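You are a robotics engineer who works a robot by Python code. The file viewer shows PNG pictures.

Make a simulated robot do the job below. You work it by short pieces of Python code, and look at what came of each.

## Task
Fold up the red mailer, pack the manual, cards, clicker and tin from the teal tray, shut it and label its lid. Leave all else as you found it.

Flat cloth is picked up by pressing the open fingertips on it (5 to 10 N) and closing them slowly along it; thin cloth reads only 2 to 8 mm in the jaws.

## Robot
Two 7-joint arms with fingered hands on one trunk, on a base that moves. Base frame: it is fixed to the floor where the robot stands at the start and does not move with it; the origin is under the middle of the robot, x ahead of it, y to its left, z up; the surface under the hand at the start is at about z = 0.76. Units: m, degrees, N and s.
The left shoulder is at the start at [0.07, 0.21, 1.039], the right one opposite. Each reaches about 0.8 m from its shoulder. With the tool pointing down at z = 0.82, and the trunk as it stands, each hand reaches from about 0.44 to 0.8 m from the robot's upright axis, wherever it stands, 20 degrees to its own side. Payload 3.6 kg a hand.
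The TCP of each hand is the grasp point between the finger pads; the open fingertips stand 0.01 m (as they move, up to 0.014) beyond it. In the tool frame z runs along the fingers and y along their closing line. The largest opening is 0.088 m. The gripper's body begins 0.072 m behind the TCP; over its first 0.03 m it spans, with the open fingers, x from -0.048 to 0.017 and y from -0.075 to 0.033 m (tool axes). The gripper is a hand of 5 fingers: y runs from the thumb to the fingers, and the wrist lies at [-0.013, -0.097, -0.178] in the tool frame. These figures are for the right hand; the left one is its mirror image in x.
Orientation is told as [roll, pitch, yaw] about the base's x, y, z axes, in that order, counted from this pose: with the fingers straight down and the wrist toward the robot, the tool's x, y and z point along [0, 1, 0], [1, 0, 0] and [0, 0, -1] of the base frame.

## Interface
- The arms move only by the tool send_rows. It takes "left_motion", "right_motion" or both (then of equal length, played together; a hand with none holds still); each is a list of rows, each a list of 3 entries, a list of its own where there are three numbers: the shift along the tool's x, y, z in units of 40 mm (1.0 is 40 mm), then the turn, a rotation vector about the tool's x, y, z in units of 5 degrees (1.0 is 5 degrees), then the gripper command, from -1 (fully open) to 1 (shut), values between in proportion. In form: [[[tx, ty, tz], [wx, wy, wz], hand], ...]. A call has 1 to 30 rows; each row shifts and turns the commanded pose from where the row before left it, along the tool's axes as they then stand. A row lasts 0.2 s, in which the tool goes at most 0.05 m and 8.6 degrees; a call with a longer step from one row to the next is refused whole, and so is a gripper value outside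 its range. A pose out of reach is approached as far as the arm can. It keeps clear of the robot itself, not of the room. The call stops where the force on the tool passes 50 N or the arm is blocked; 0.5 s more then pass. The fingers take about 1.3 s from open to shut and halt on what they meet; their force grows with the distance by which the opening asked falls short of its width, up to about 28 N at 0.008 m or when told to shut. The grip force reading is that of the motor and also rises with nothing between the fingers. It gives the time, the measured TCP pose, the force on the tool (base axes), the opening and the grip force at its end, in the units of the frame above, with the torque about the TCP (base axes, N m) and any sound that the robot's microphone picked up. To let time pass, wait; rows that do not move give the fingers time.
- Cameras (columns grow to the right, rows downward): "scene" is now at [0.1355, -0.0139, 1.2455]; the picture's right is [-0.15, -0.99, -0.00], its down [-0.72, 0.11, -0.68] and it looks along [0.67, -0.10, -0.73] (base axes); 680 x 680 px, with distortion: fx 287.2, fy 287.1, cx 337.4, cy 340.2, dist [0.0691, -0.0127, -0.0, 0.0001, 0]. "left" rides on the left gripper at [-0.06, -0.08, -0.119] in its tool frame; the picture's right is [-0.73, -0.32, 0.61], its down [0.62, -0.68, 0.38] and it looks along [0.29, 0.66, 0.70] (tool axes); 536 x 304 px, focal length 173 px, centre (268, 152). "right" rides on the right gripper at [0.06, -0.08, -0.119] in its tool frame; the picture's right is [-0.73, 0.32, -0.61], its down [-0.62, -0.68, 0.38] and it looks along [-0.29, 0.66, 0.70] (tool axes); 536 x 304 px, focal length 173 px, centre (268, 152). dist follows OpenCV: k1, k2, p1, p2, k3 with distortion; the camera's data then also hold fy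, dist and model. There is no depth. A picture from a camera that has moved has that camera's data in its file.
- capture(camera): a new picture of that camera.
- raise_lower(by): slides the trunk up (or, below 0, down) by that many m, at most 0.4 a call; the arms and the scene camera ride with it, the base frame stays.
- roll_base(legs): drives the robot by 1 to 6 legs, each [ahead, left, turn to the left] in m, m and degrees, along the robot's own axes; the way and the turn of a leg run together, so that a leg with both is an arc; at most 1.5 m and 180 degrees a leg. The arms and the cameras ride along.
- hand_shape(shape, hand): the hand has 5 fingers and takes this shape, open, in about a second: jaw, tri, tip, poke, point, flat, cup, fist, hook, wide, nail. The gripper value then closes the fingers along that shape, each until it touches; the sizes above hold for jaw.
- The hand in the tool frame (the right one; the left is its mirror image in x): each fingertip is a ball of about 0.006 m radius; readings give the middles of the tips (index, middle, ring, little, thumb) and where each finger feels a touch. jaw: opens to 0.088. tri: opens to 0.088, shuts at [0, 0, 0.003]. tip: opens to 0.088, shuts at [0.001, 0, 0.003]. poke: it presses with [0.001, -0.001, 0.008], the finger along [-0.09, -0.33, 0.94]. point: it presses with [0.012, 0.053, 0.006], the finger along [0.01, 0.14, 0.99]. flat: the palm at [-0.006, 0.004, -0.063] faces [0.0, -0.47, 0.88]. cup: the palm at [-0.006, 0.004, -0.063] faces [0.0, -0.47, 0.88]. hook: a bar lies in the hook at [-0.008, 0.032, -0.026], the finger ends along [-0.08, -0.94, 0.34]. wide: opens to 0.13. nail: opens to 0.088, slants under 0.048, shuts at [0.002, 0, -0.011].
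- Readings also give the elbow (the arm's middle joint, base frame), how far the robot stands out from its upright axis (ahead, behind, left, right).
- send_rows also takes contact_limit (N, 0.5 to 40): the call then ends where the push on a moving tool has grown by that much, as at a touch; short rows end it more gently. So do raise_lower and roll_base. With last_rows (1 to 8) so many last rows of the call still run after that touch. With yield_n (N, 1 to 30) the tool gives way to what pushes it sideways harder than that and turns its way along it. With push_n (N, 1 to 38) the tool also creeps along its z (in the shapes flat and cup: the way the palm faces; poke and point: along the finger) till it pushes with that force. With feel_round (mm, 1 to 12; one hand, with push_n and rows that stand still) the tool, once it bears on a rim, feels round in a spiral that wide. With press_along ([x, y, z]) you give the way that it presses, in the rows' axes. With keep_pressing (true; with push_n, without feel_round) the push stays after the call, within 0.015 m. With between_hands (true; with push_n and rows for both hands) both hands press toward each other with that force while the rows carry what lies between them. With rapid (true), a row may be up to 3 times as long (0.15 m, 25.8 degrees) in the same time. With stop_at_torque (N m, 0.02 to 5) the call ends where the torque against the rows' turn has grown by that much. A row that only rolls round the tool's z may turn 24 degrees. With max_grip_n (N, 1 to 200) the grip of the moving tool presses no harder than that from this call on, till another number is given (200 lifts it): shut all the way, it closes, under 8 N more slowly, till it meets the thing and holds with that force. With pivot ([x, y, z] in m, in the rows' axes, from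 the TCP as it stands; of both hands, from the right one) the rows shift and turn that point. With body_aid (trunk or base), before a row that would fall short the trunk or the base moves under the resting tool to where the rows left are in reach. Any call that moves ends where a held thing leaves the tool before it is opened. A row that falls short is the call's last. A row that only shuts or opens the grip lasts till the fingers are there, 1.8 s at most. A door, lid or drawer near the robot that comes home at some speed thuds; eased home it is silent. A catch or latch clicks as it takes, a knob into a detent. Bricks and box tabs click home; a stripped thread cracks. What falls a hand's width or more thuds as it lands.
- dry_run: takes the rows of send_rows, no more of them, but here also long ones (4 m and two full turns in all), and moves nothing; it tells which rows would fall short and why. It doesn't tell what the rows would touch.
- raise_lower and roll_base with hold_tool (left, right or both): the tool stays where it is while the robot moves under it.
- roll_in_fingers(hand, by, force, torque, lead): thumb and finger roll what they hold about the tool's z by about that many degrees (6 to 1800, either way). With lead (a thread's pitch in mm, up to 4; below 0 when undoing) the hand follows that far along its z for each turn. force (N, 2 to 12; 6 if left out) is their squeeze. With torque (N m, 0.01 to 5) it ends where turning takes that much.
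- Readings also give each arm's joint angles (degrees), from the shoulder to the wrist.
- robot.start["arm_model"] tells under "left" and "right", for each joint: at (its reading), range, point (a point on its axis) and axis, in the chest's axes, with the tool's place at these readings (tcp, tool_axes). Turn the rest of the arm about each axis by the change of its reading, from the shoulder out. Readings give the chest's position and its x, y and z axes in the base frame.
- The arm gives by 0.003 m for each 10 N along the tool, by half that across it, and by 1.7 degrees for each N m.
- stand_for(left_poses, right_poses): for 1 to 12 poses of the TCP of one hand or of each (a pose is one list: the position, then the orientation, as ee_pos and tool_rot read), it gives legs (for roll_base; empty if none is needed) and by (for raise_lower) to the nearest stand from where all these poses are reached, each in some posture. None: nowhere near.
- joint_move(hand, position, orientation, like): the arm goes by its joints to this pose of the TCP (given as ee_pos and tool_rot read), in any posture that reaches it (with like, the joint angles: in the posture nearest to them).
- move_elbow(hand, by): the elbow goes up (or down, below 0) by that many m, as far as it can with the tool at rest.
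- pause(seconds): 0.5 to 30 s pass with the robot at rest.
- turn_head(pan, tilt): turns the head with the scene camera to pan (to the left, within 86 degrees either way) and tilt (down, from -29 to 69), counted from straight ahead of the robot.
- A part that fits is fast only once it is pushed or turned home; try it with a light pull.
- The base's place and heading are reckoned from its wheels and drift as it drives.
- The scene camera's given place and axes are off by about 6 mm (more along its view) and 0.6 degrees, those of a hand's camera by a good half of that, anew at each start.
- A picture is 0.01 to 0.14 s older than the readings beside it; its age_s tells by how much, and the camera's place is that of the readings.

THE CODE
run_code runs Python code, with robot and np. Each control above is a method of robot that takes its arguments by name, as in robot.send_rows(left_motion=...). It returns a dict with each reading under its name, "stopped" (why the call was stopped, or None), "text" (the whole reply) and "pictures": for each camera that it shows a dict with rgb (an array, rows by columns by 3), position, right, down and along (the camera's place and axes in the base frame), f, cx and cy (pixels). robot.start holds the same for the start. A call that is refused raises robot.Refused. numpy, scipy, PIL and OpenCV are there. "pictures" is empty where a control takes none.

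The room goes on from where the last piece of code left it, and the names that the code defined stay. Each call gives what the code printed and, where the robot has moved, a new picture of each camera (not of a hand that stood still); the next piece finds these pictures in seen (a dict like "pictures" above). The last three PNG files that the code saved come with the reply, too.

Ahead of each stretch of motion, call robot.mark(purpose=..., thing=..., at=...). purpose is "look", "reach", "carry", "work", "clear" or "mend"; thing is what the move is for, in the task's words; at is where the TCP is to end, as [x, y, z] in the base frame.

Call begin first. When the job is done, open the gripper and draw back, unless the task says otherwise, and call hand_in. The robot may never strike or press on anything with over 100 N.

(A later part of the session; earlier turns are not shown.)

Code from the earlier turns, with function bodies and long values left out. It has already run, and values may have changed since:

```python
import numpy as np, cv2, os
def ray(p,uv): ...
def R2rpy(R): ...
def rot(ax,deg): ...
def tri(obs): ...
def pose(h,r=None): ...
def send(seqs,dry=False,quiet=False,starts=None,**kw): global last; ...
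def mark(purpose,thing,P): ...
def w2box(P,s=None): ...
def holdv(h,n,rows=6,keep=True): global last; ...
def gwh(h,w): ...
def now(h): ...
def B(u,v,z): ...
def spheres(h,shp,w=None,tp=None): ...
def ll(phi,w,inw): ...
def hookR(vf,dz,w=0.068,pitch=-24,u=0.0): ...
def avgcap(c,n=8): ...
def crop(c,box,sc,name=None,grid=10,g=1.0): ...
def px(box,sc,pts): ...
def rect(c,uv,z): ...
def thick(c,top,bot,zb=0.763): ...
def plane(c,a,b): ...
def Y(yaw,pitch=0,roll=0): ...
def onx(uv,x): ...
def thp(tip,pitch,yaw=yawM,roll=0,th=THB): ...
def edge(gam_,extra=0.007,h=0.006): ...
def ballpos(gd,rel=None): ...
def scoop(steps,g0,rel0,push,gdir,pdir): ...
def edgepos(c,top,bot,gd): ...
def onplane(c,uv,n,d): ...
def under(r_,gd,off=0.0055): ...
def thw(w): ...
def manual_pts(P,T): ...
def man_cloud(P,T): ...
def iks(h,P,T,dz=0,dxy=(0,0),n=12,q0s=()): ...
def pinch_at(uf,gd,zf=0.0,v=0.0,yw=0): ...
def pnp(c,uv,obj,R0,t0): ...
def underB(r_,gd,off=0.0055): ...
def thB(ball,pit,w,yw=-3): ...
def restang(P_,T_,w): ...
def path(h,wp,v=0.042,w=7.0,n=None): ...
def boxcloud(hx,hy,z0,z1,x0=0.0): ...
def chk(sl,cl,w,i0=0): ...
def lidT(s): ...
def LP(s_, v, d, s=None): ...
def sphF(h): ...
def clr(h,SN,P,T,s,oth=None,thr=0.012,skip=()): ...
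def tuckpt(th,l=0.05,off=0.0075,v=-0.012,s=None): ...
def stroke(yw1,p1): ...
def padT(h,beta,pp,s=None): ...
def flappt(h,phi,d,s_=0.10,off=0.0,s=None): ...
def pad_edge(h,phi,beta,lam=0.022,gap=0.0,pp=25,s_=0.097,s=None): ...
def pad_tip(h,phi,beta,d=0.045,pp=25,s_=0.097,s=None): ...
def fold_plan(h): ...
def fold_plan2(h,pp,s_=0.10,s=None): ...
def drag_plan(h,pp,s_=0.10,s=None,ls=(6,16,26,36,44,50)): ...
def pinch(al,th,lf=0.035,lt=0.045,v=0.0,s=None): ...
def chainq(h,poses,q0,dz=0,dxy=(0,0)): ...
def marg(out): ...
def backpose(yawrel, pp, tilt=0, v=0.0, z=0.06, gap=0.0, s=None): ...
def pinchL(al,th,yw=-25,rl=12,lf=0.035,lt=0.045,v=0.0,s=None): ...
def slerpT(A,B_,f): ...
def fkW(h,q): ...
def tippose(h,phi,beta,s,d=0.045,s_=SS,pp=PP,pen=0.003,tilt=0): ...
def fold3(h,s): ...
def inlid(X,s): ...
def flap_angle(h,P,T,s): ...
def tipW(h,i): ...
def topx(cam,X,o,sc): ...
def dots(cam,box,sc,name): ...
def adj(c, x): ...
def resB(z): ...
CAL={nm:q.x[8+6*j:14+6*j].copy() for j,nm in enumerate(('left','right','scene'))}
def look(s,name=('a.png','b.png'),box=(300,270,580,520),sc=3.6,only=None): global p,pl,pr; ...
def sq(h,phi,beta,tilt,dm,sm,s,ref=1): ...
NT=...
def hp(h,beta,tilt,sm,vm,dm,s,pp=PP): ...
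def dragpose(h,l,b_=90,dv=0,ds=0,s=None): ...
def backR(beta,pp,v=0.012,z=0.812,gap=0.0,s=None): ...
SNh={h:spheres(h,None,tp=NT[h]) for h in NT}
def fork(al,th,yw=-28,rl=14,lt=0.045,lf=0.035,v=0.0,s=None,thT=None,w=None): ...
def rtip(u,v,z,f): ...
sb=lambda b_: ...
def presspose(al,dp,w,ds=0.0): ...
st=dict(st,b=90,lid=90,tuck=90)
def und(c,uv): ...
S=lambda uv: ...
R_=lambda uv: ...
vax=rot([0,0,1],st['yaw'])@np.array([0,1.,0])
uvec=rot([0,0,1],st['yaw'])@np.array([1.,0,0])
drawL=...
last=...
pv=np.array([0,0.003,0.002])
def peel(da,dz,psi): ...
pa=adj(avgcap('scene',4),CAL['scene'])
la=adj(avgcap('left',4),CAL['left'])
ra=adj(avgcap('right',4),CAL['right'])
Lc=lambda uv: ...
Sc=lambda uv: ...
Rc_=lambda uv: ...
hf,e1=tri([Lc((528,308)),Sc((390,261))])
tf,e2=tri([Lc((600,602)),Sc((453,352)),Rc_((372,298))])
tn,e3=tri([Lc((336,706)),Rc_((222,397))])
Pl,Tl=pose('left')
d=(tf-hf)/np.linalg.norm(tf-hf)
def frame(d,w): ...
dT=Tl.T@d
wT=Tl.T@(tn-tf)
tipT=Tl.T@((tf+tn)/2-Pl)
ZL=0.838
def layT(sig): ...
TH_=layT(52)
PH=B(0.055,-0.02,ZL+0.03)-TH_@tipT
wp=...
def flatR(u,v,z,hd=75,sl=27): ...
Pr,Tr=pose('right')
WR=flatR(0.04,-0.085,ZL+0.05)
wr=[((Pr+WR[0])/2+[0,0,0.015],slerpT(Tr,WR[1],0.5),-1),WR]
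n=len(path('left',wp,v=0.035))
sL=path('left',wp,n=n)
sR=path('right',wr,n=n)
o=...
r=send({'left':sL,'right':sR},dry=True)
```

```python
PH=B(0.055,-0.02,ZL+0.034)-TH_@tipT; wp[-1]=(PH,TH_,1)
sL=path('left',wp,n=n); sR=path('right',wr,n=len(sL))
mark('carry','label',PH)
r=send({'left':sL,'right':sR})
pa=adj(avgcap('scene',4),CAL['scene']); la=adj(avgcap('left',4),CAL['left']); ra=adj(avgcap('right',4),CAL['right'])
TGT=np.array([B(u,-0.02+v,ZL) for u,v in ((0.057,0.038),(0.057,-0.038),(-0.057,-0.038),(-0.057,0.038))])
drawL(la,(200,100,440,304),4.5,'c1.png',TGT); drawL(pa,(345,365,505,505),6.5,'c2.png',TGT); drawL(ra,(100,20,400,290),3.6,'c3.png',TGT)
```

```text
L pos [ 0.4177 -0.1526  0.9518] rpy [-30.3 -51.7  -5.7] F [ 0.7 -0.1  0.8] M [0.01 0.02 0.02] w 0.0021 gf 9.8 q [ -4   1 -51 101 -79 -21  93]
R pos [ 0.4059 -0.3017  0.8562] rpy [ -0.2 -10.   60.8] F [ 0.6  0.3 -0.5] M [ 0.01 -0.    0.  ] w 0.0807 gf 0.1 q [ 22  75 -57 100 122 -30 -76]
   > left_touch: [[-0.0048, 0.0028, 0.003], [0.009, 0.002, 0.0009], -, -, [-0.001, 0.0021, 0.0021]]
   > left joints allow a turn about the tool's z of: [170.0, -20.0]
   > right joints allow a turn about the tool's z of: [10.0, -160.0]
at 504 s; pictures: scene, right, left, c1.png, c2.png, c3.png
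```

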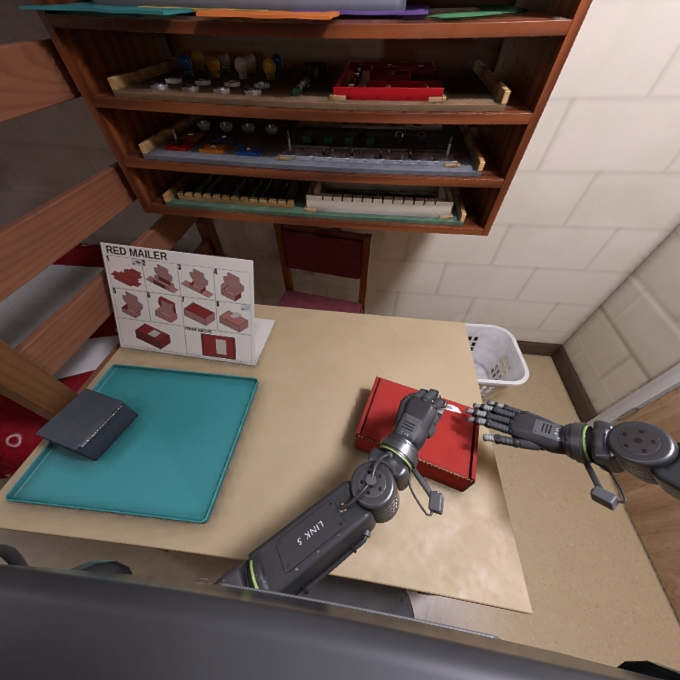

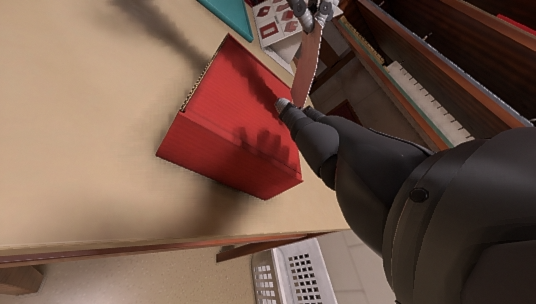

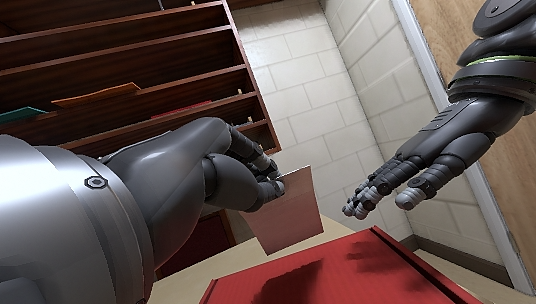

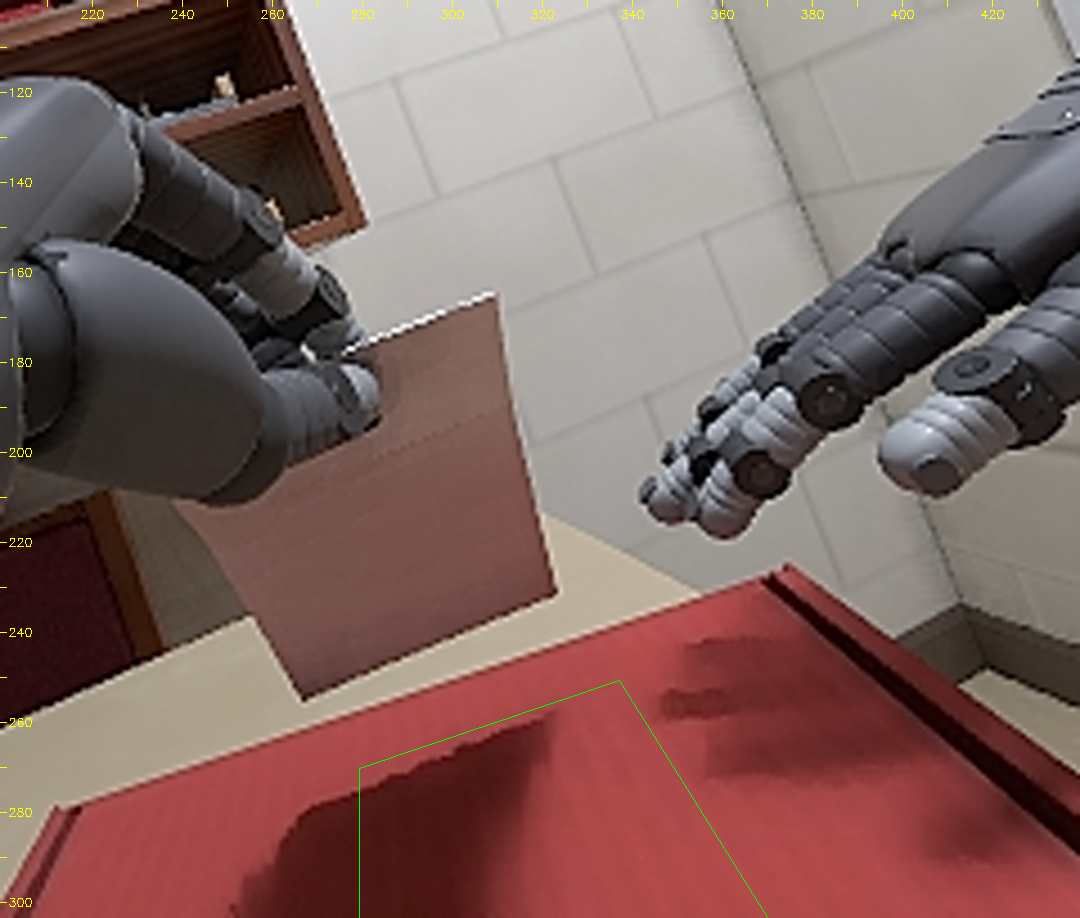

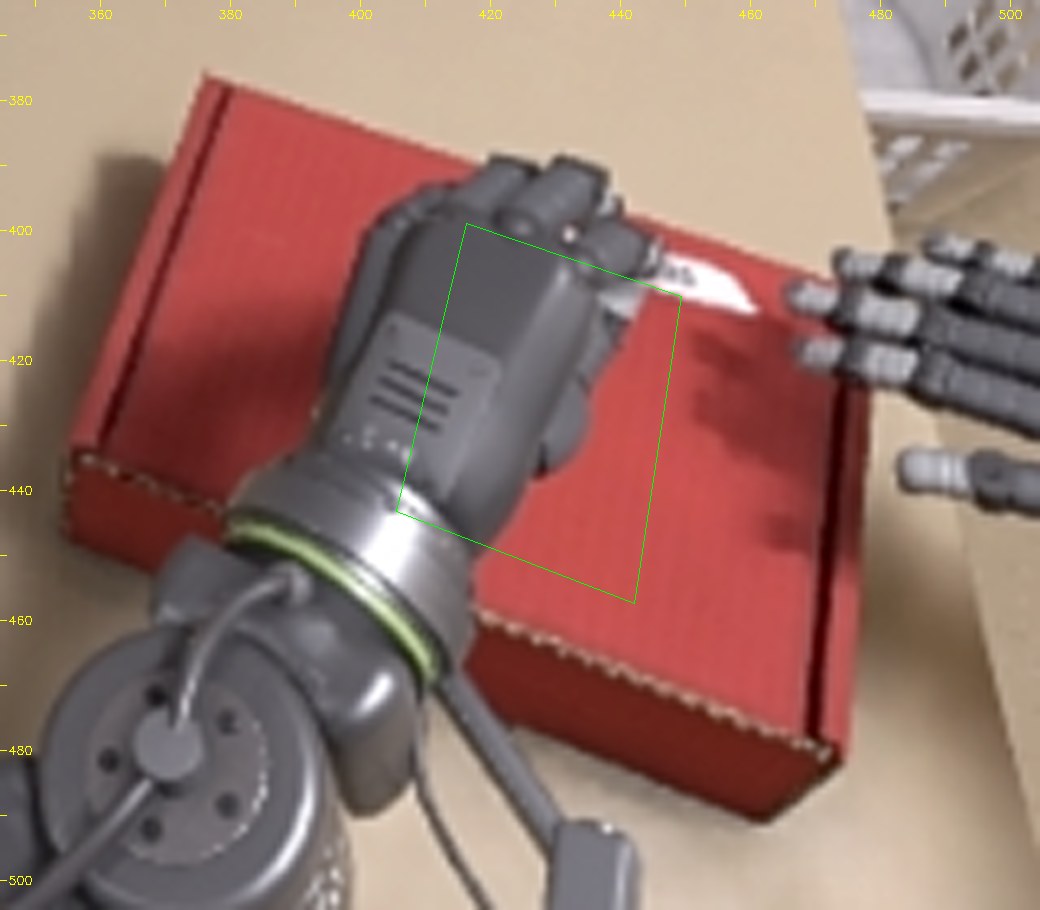

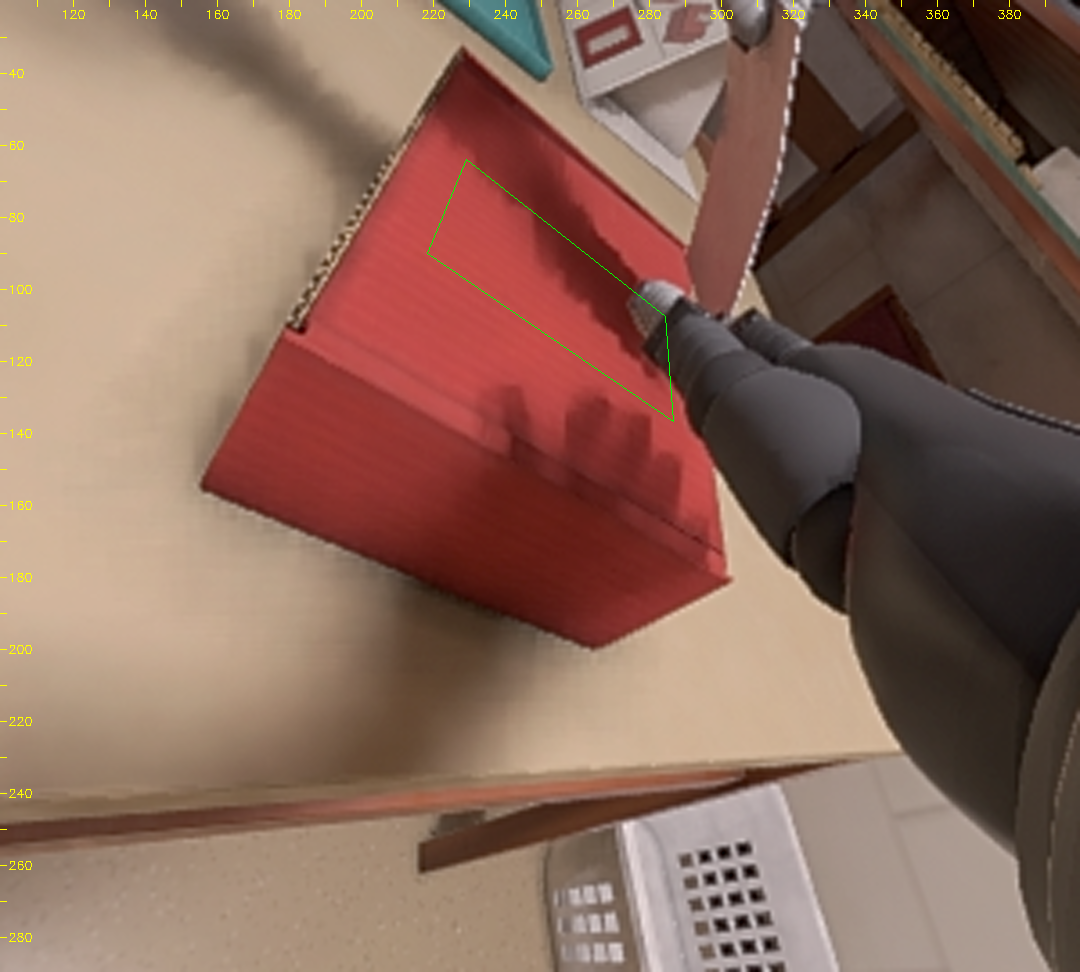

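```python
Lc=lambda uv:(la,px((200,100,0,0),4.5,[uv])[0]); Sc=lambda uv:(pa,px((345,365,0,0),6.5,[uv])[0]); Rc_=lambda uv:(ra,px((100,20,0,0),3.6,[uv])[0])
pts={'held R':[Lc((495,293)),Sc((757,312))],'tip R':[Lc((557,595)),Rc_((728,322))],'tip R (S)':[Lc((557,595)),Sc((733,270))],'tip L':[Lc((304,701)),Rc_((688,252))],
 'box BL':[Lc((57,806)),Sc((207,73))],'box BR':[Lc((787,565)),Rc_((731,579))],'box FL':[Sc((70,450)),Rc_((462,48))],'box FR':[Sc((845,757)),Rc_((286,328))]}
Q={}
for k,o in pts.items():
    X,e=tri(o); Q[k]=X; print(k,np.round(w2box(X,st),4),e)
Pl,Tl=pose('left'); print('pinch',np.round(w2box(Pl+Tl@[0.002,0.002,0.002],st),4))
crop(ra,(270,0,350,130),7,'c3.png',g=0.8)
print(np.linalg.norm(Q['tip R']-Q['tip L']),np.linalg.norm(Q['tip R']-Q['held R']))
```

```text
held R [-0.0127 -0.0547  0.9557] [0.0008, 0.0008]
tip R [ 0.0416 -0.0486  0.8773] [0.0045, 0.0045]
tip R (S) [ 0.0527 -0.0582  0.8691] [0.0084, 0.0084]
tip L [0.043  0.0227 0.8673] [0.0002, 0.0002]
box BL [0.0861 0.1236 0.8384] [0.0019, 0.0019]
box BR [ 0.0852 -0.1219  0.8367] [0.001, 0.001]
box FL [-0.0781  0.1246  0.8361] [0.0009, 0.0009]
box FR [-0.0791 -0.1221  0.8386] [0.0009, 0.0009]
pinch [-0.0119 -0.017   0.9517]
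0.07192912869937254 0.09556592250563158
at 504 s; pictures: c3.png
```

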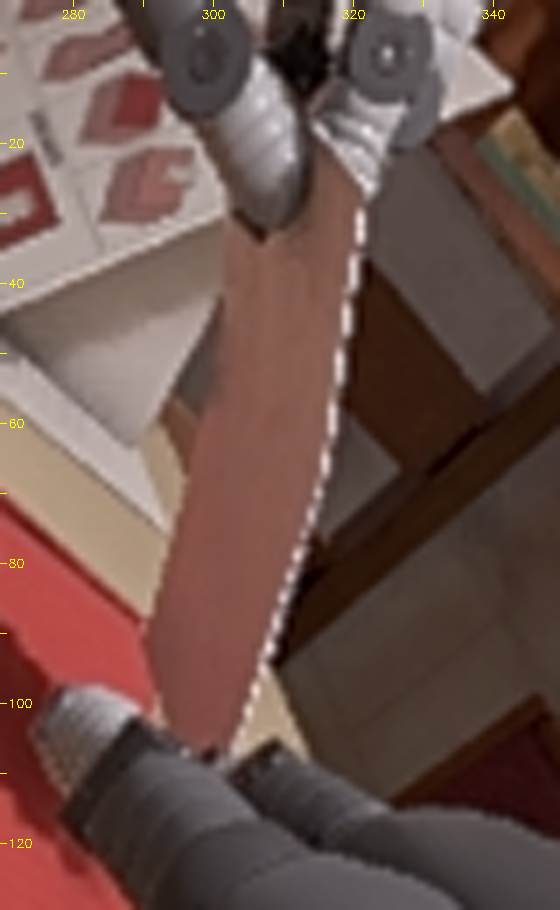

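```python
c_=np.mean([Q[k] for k in ('box BL','box BR','box FL','box FR')],0); st=dict(st,x=float(c_[0]),y=float(c_[1])); print(st['x'],st['y'])
r1=ray(ra,[(313.2,74)])[0]; r2=ray(ra,[(302.0,107)])[0]; npl=np.cross(r1,r2)
dl=ray(la,[Lc((557,595))[1]])[0]; t_=(ra['position']-la['position'])@npl/(dl@npl); tR=la['position']+dl*t_
hR,e=tri([Lc((495,293)),Sc((757,312)),(ra,(321.8,28))]); tL=Q['tip L']
print('tipR',np.round(w2box(tR,st),4),'tipL',np.round(w2box(tL,st),4),'heldR',np.round(w2box(hR,st),4),e,np.linalg.norm(tR-tL),np.linalg.norm(tR-hR))
for t in np.linspace(t_-0.01,t_+0.01,5): X=la['position']+dl*t; print(np.round(w2box(X,st),4),round(np.linalg.norm(X-tL),4),round(np.linalg.norm(X-hR),4),round(np.degrees(np.arccos((X-hR)@(tL-X)/np.linalg.norm(X-hR)/np.linalg.norm(tL-X))),1),topx(pa,X,(345,365),6.5))
print('pinch',np.round(w2box(Pl+Tl@[0.002,0.002,0.002],st),4))
```

```text
0.44044436756207367 -0.1385474114253381
tipR [ 0.0472 -0.0509  0.868 ] tipL [0.0395 0.0216 0.8673] heldR [-0.0163 -0.0558  0.9554] [0.0008, 0.0009, 0.0006] 0.07294139665760337 0.10809563438517655
[ 0.0382 -0.0501  0.8723] 0.072 0.0995 82.9 [676. 279.]
[ 0.0427 -0.0505  0.8701] 0.0723 0.1038 86.7 [678. 271.]
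[ 0.0472 -0.0509  0.868 ] 0.0729 0.1081 90.5 [679. 263.]
[ 0.0517 -0.0513  0.8659] 0.0739 0.1125 94.3 [680. 255.]
[ 0.0562 -0.0517  0.8637] 0.0753 0.1169 98.1 [681. 248.]
pinch [-0.0154 -0.018   0.9517]
at 504 s; pictures: none, as the robot has not moved
```

```python
tipW0=B(0.0428,-0.0146,0.868); tipT=Tl.T@(tipW0-Pl)
TA=rot([0,0,1],-4.5)@Tl; PA=B(0.056,-0.020,0.844)-TA@tipT
sL=path('left',[(PA,TA,1)],v=0.008,w=2)
mark('carry','label',PA)
r=send({'left':sL})
TGT=np.array([B(u,-0.02+v,0.838) for u,v in ((0.056,0.0365),(0.056,-0.0365),(-0.056,-0.0365),(-0.056,0.0365))])
pa=adj(avgcap('scene',4),CAL['scene']); la=adj(avgcap('left',4),CAL['left']); ra=adj(avgcap('right',4),CAL['right'])
drawL(la,(220,140,400,304),6,'c1.png',TGT); drawL(pa,(385,375,485,475),9,'c2.png',TGT); drawL(ra,(220,20,360,160),7,'c3.png',TGT)
```

```text
L pos [ 0.4317 -0.1583  0.9289] rpy [-30.8 -51.8  -9.7] F [ 0.5  0.3 -0.3] M [ 0.    0.   -0.01] w 0.0021 gf 10.4 q [  0   2 -50  95 -88 -16 107]
   > left_touch: [[-0.0048, 0.003, 0.0028], [0.0094, 0.0019, 0.001], -, -, [-0.0009, 0.0016, 0.0019]]
   > left joints allow a turn about the tool's z of: [170.0, -20.0]
at 506 s; pictures: scene, left, c1.png, c2.png, c3.png
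```

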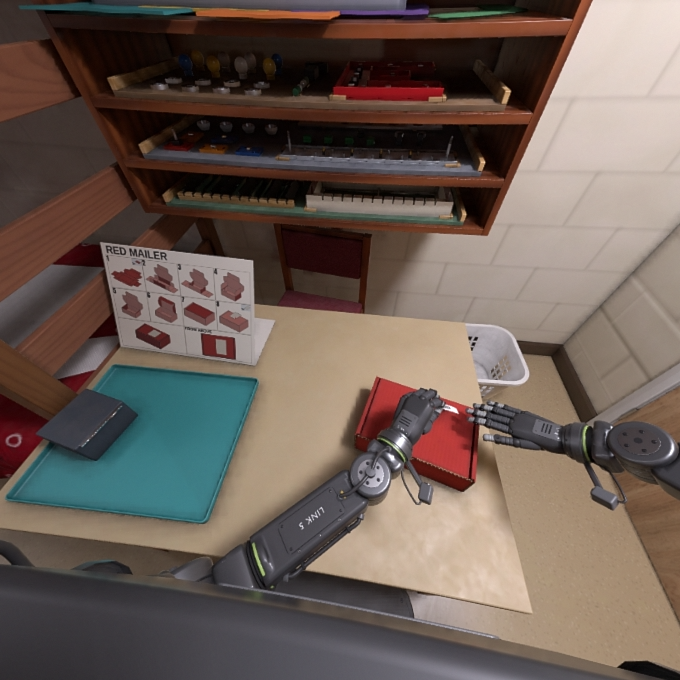

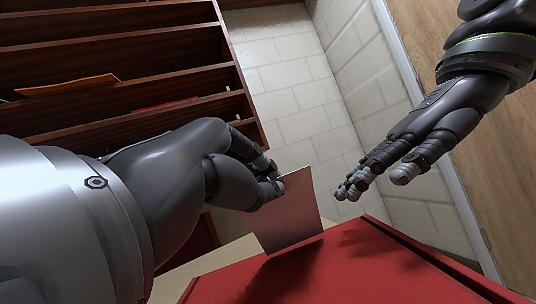

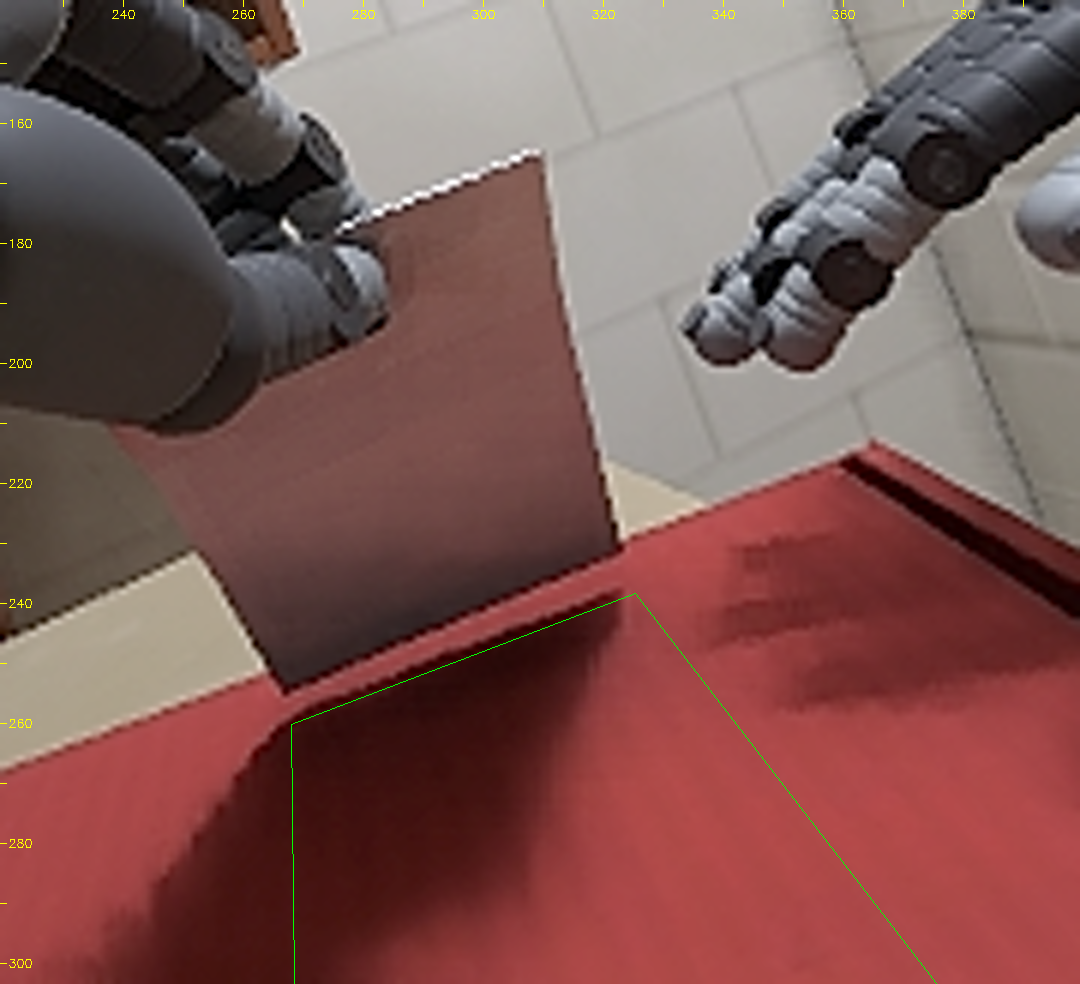

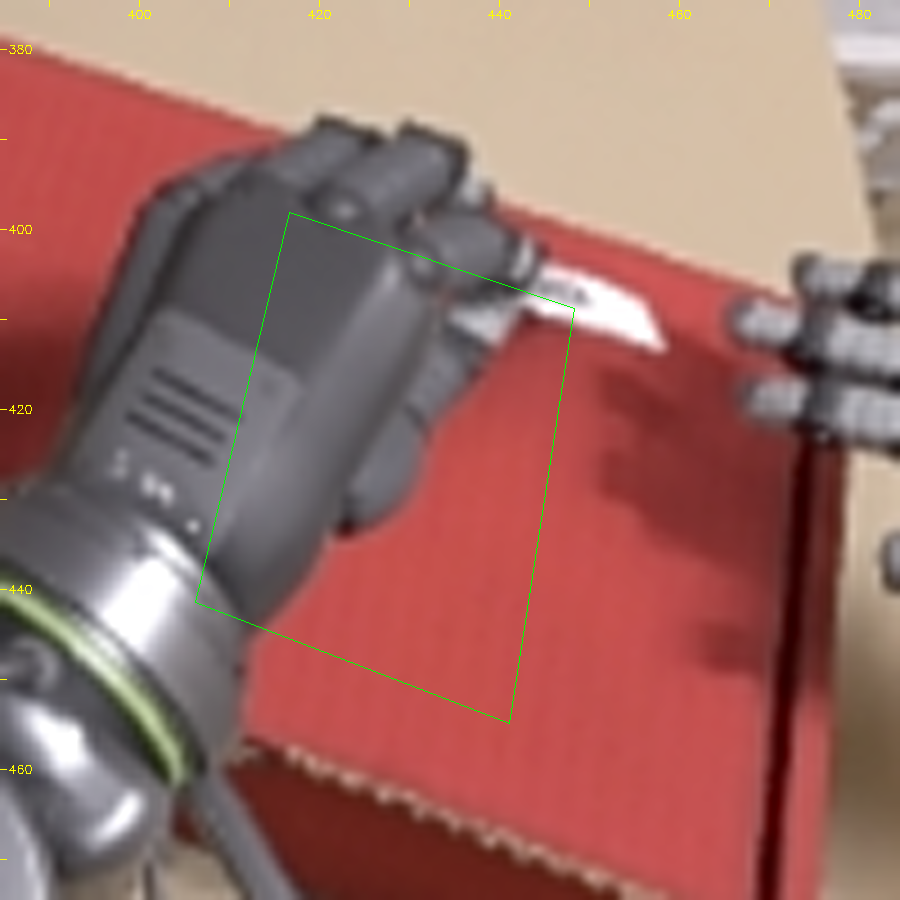

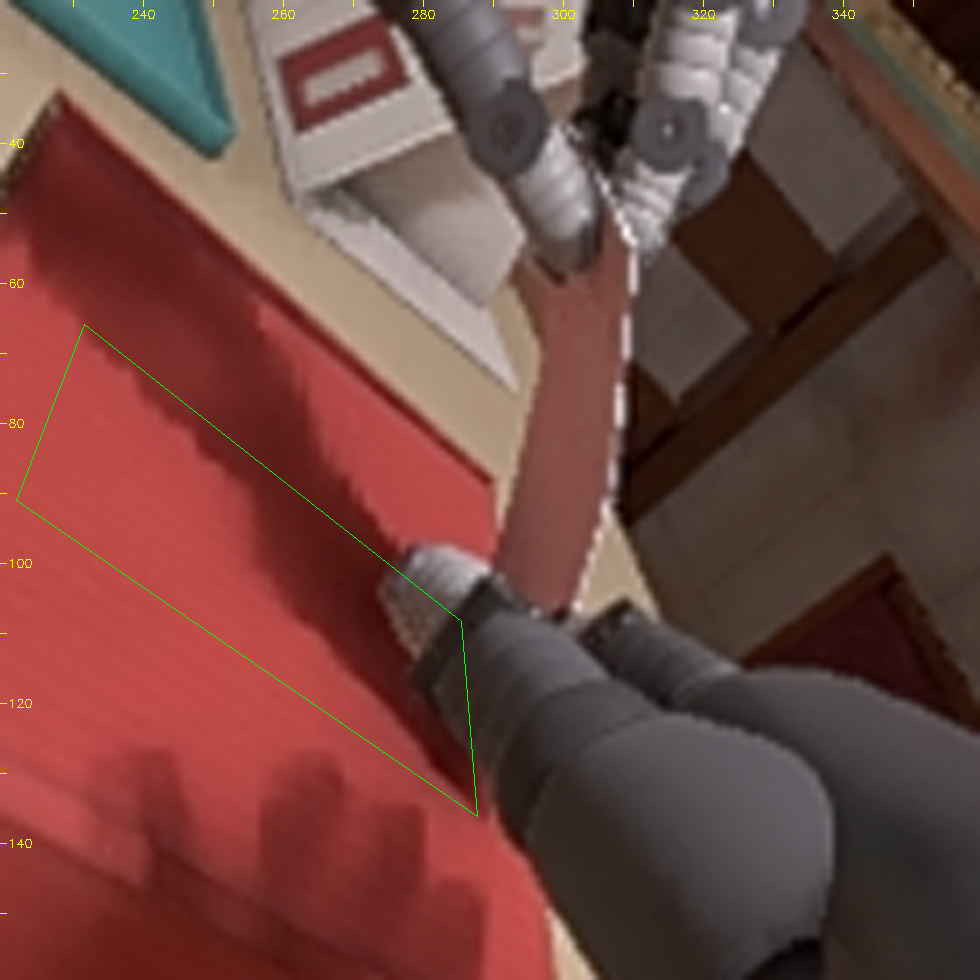

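```python
Pl,Tl=pose('left'); pv=np.array([0.002,0.002,0.002]); c0=w2box(Pl+Tl@pv,st); print(np.round(c0,4))
def lay(du,dz,ro,g=1): T=rot(vax,-ro)@Tl; return B(0.056+du,c0[1]*0.5+(-0.0205)*0.5 if dz<0.07 else c0[1],0.838+dz)-T@pv,T,g
W=[lay(-0.0595,0.085,0.5),lay(-0.072,0.0745,3),lay(-0.085,0.059,6),lay(-0.094,0.042,8),lay(-0.098,0.028,9)]
for P,T,g in W+[lay(-0.1,0.018,9)]: print(np.round(P,3),np.round(R2rpy(T)),clr('left',spheres('left','jaw',0.002),P,T,st,thr=0.03))
sL=path('left',W,v=0.007,w=2); print(len(sL))
r=send({'left':sL},dry=True)
if 'every row' in r['text']:
    mark('carry','label',W[-1][0])
    r=send({'left':sL})
    pa=adj(avgcap('scene',4),CAL['scene']); la=adj(avgcap('left',4),CAL['left']); ra=adj(avgcap('right',4),CAL['right'])
    drawL(la,(220,120,400,284),6,'c1.png',TGT); drawL(pa,(385,375,485,475),9,'c2.png',TGT); drawL(ra,(190,20,330,160),7,'c3.png',TGT)
```

```text
[-0.0003 -0.0203  0.9288]
[ 0.429 -0.158  0.923] [-31. -52. -10.] []
[ 0.416 -0.154  0.912] [-31. -55.  -9.] []
[ 0.404 -0.151  0.897] [-32. -58.  -9.] []
[ 0.395 -0.149  0.88 ] [-32. -60.  -9.] ['f:th_5 22', 'lid:th_7 21', 'tuck:th_6 21']
[ 0.391 -0.148  0.866] [-32. -61.  -9.] ['f:th_6 7', 'lid:th_6 6', 'tuck:th_6 6']
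[ 0.389 -0.148  0.856] [-32. -61.  -9.] ['f:th_6 -3', 'lid:th_7 -4', 'tuck:th_6 -3', 'table:wrist 30']
13
every row is in reach
left fingertips at the last pose, as now bent (base frame): [[0.446, -0.364, 0.872], [0.452, -0.351, 0.869], [0.457, -0.338, 0.866], [0.456, -0.322, 0.865], [0.443, -0.359, 0.864]]
L pos [ 0.3897 -0.1459  0.8641] rpy [-31.6 -60.4  -9.2] F [-0.4  0.2 -0.3] M [-0.01 -0.01  0.01] w 0.0021 gf 9.8 q [   8    9  -70   80 -117  -42  145]
   > left_touch: [[-0.0046, 0.0031, 0.0025], [0.0091, 0.0013, 0.0008], -, -, [-0.0004, 0.001, 0.0019]]
   > left joints allow a turn about the tool's z of: [250.0, -60.0]
at 509 s; pictures: scene, left, c1.png, c2.png, c3.png
```

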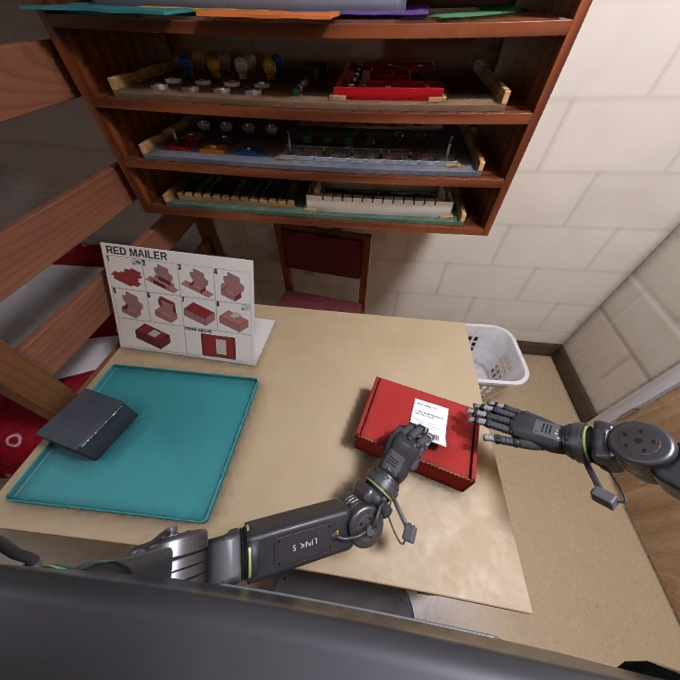

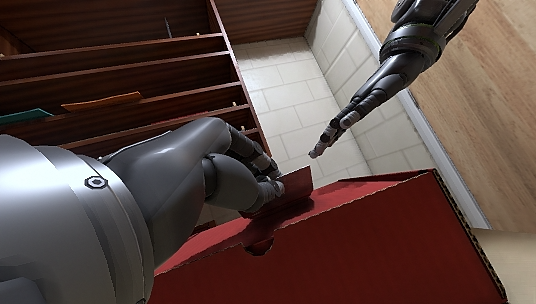

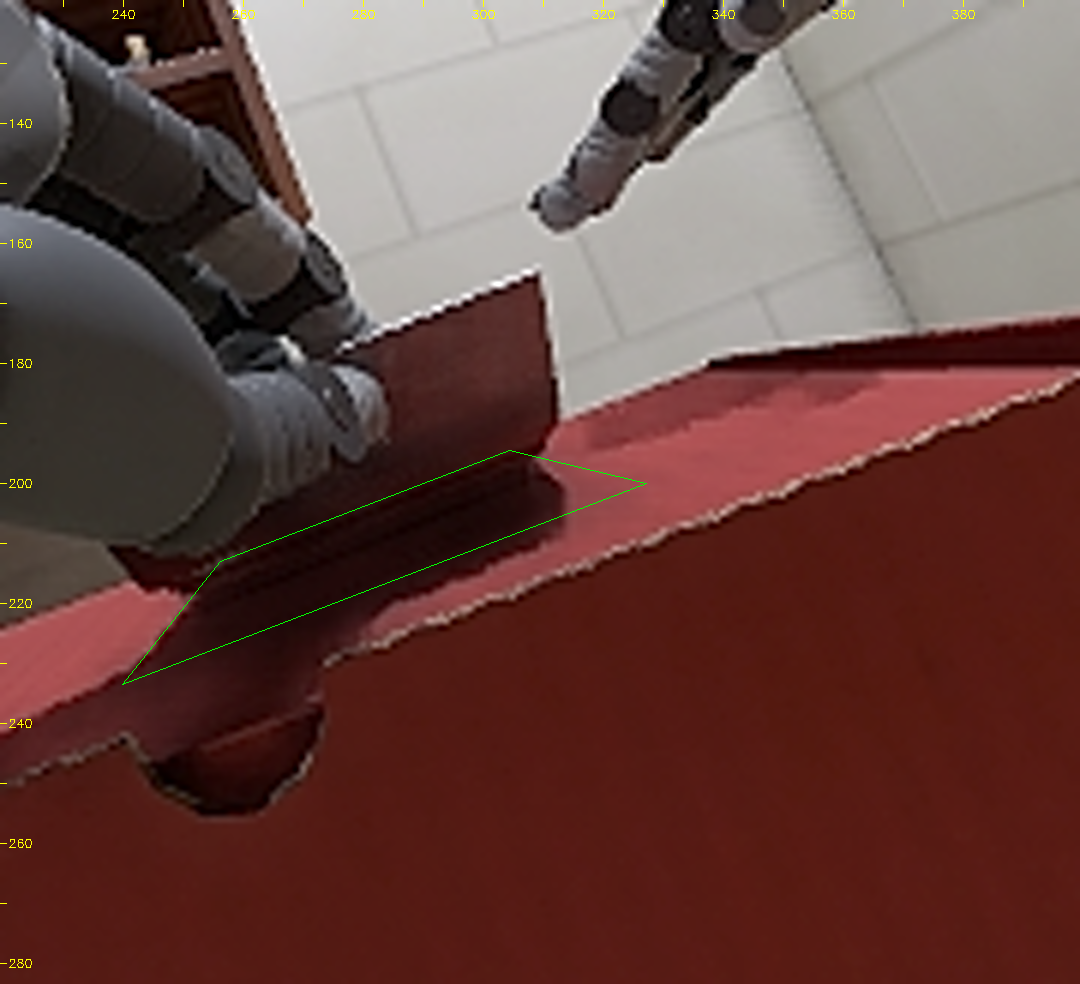

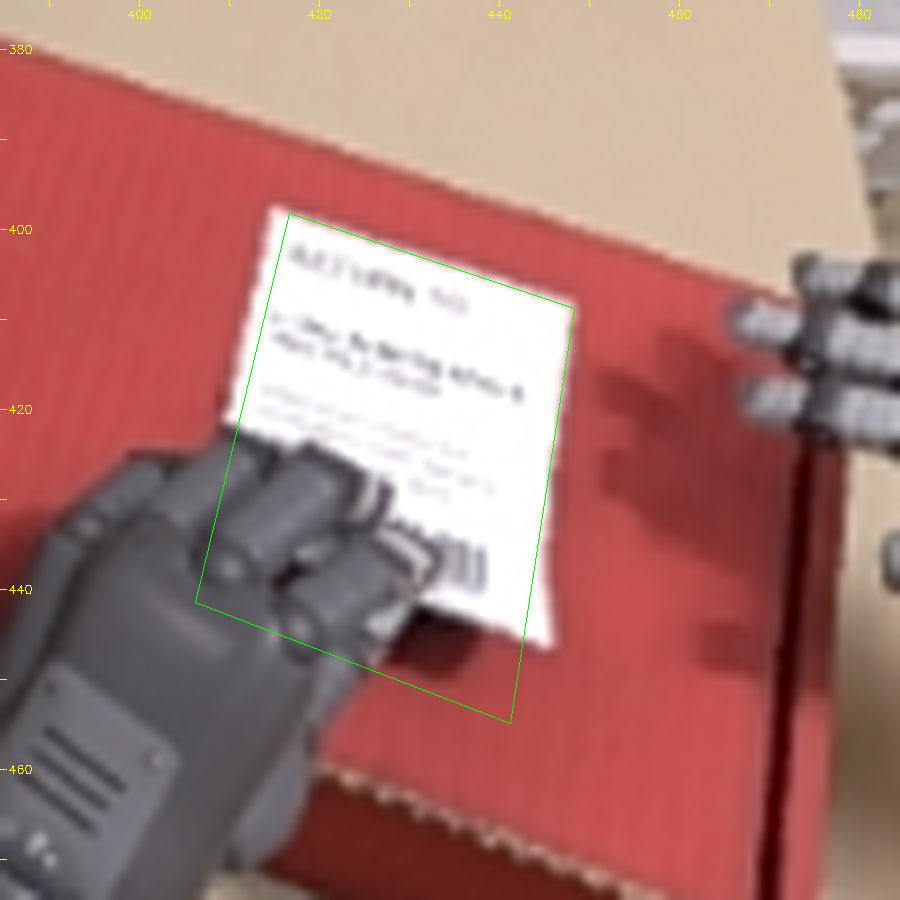

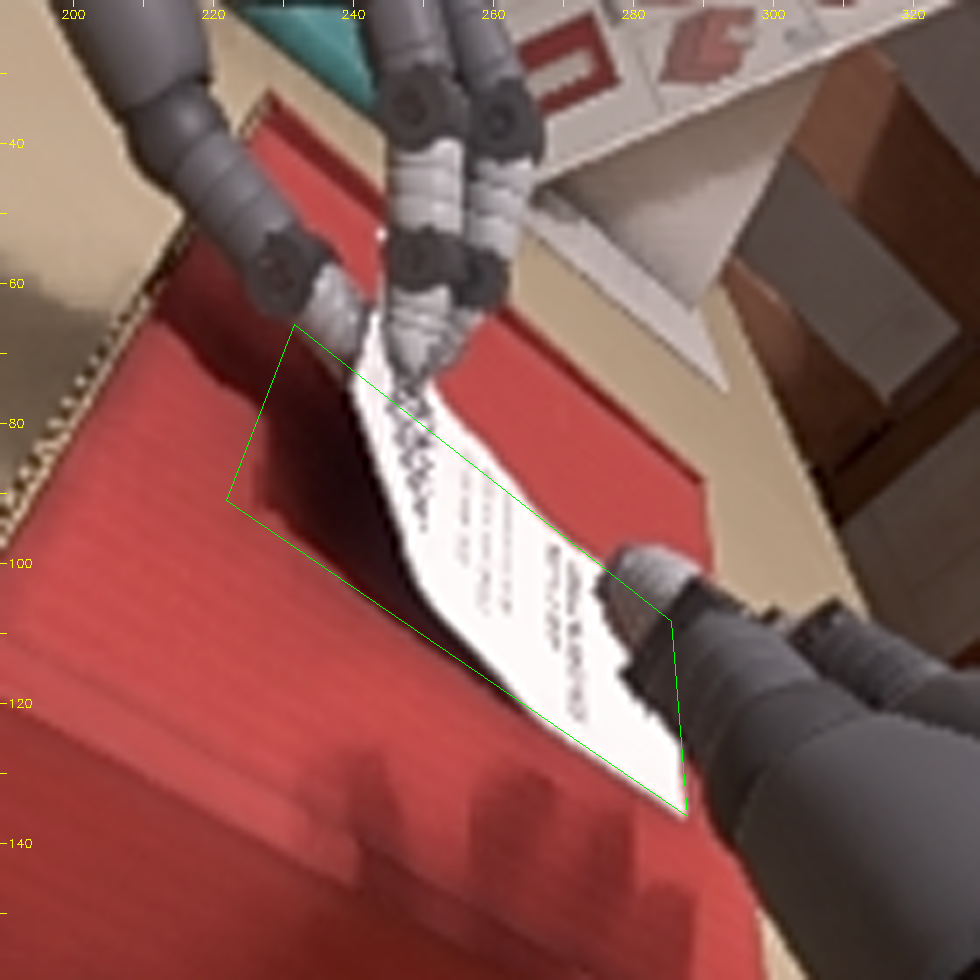

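```python
p1=flatR(0.043,-0.03,0.838+0.02,75,24); p2=flatR(0.043,-0.016,0.838+0.010,75,24); p3=flatR(0.043,-0.016,0.838+0.001,75,24)
print(clr('right',SNh['right'],*p3[:2],st,oth=now('left'),thr=0.015))
mark('reach','label',p3[0])
r=send({'right':path('right',[p1,p2],v=0.02)})
mark('work','label',p3[0])
r=send({'right':path('right',[p3],v=0.003)},contact_limit=3)
holdv('right',6,rows=5)
print([np.round(w2box(tipW('right',i),st),4).tolist() for i in range(4)])
pa=adj(avgcap('scene',4),CAL['scene']); la=adj(avgcap('left',4),CAL['left'])
drawL(la,(220,120,400,284),6,'c1.png',TGT); drawL(pa,(385,375,485,475),9,'c2.png',TGT)
```

```text
['b:f3_8 5', 'lid:f1_8 -7', 'sR:th_1 10', 'iR:th_2 9', 'dR:th_2 9', 'HAND th_10-f0_8 33']
R pos [ 0.4275 -0.232   0.8114] rpy [  0.2 -13.2  60.8] F [ 0.7 -0.1  0.6] M [-0.02  0.03  0.  ] w 0.0807 gf 0.1 q [ 25  62 -63  94 115 -25 -73]
   > left_touch: [[-0.0061, 0.0033, 0.0026], [0.0091, 0.0026, 0.0012], -, -, [-0.0012, 0.002, 0.0015]]
   > right joints allow a turn about the tool's z of: [10.0, -160.0]
STOPPED: stopped in row 5 (right hand): the force on the tool changed by as much as was asked; the commanded pose now lies on the row's line, as far along as the tool got
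R pos [ 0.4297 -0.2316  0.8083] rpy [  0.1 -13.5  61. ] F [-0.4  1.2  2. ] M [ 0.11 -0.09  0.02] w 0.0807 gf 0.0 q [ 25  61 -62  92 116 -26 -75]
   > left_touch: [[-0.0056, 0.0018, 0.0025], [0.0094, 0.0016, 0.0012], -, -, [-0.0011, 0.0014, 0.0022]]
   > right_touch: [-, [-0.0087, 0.0889, -0.0134], -, -, -]
   > right joints allow a turn about the tool's z of: [10.0, -160.0]
   > stopped in row 5 (right hand): the force on the tool changed by as much as was asked; the commanded pose now lies on the row's line, as far along as the tool got
R pos [ 0.4316 -0.2326  0.8047] rpy [  0.1 -13.6  61. ] F [-0.2 -0.7  3.9] M [ 0.29 -0.2  -0.03] w 0.0 gf 0.1 q [ 24  60 -62  92 117 -26 -76]
   > left_mean force: [0.42, 0.15, -0.39]
   > left_touch: [[-0.0054, 0.0023, 0.0024], [0.0088, 0.0026, 0.001], -, -, [-0.001, 0.0024, 0.0017]]
   > right_mean force: [-0.39, -0.05, 2.5]
   > right_still pressing with: 6
   > right_touch: [[0.0094, 0.0794, -0.0162], [-0.0092, 0.0898, -0.0148], [-0.0278, 0.0815, -0.0165], -, -]
   > right joints allow a turn about the tool's z of: [10.0, -160.0]
[[0.0238, -0.0193, 0.8444], [0.0449, -0.014, 0.8438], [0.0608, -0.0279, 0.8441], [0.0727, -0.0515, 0.8511]]
at 514 s; pictures: scene, right, c1.png, c2.png
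```

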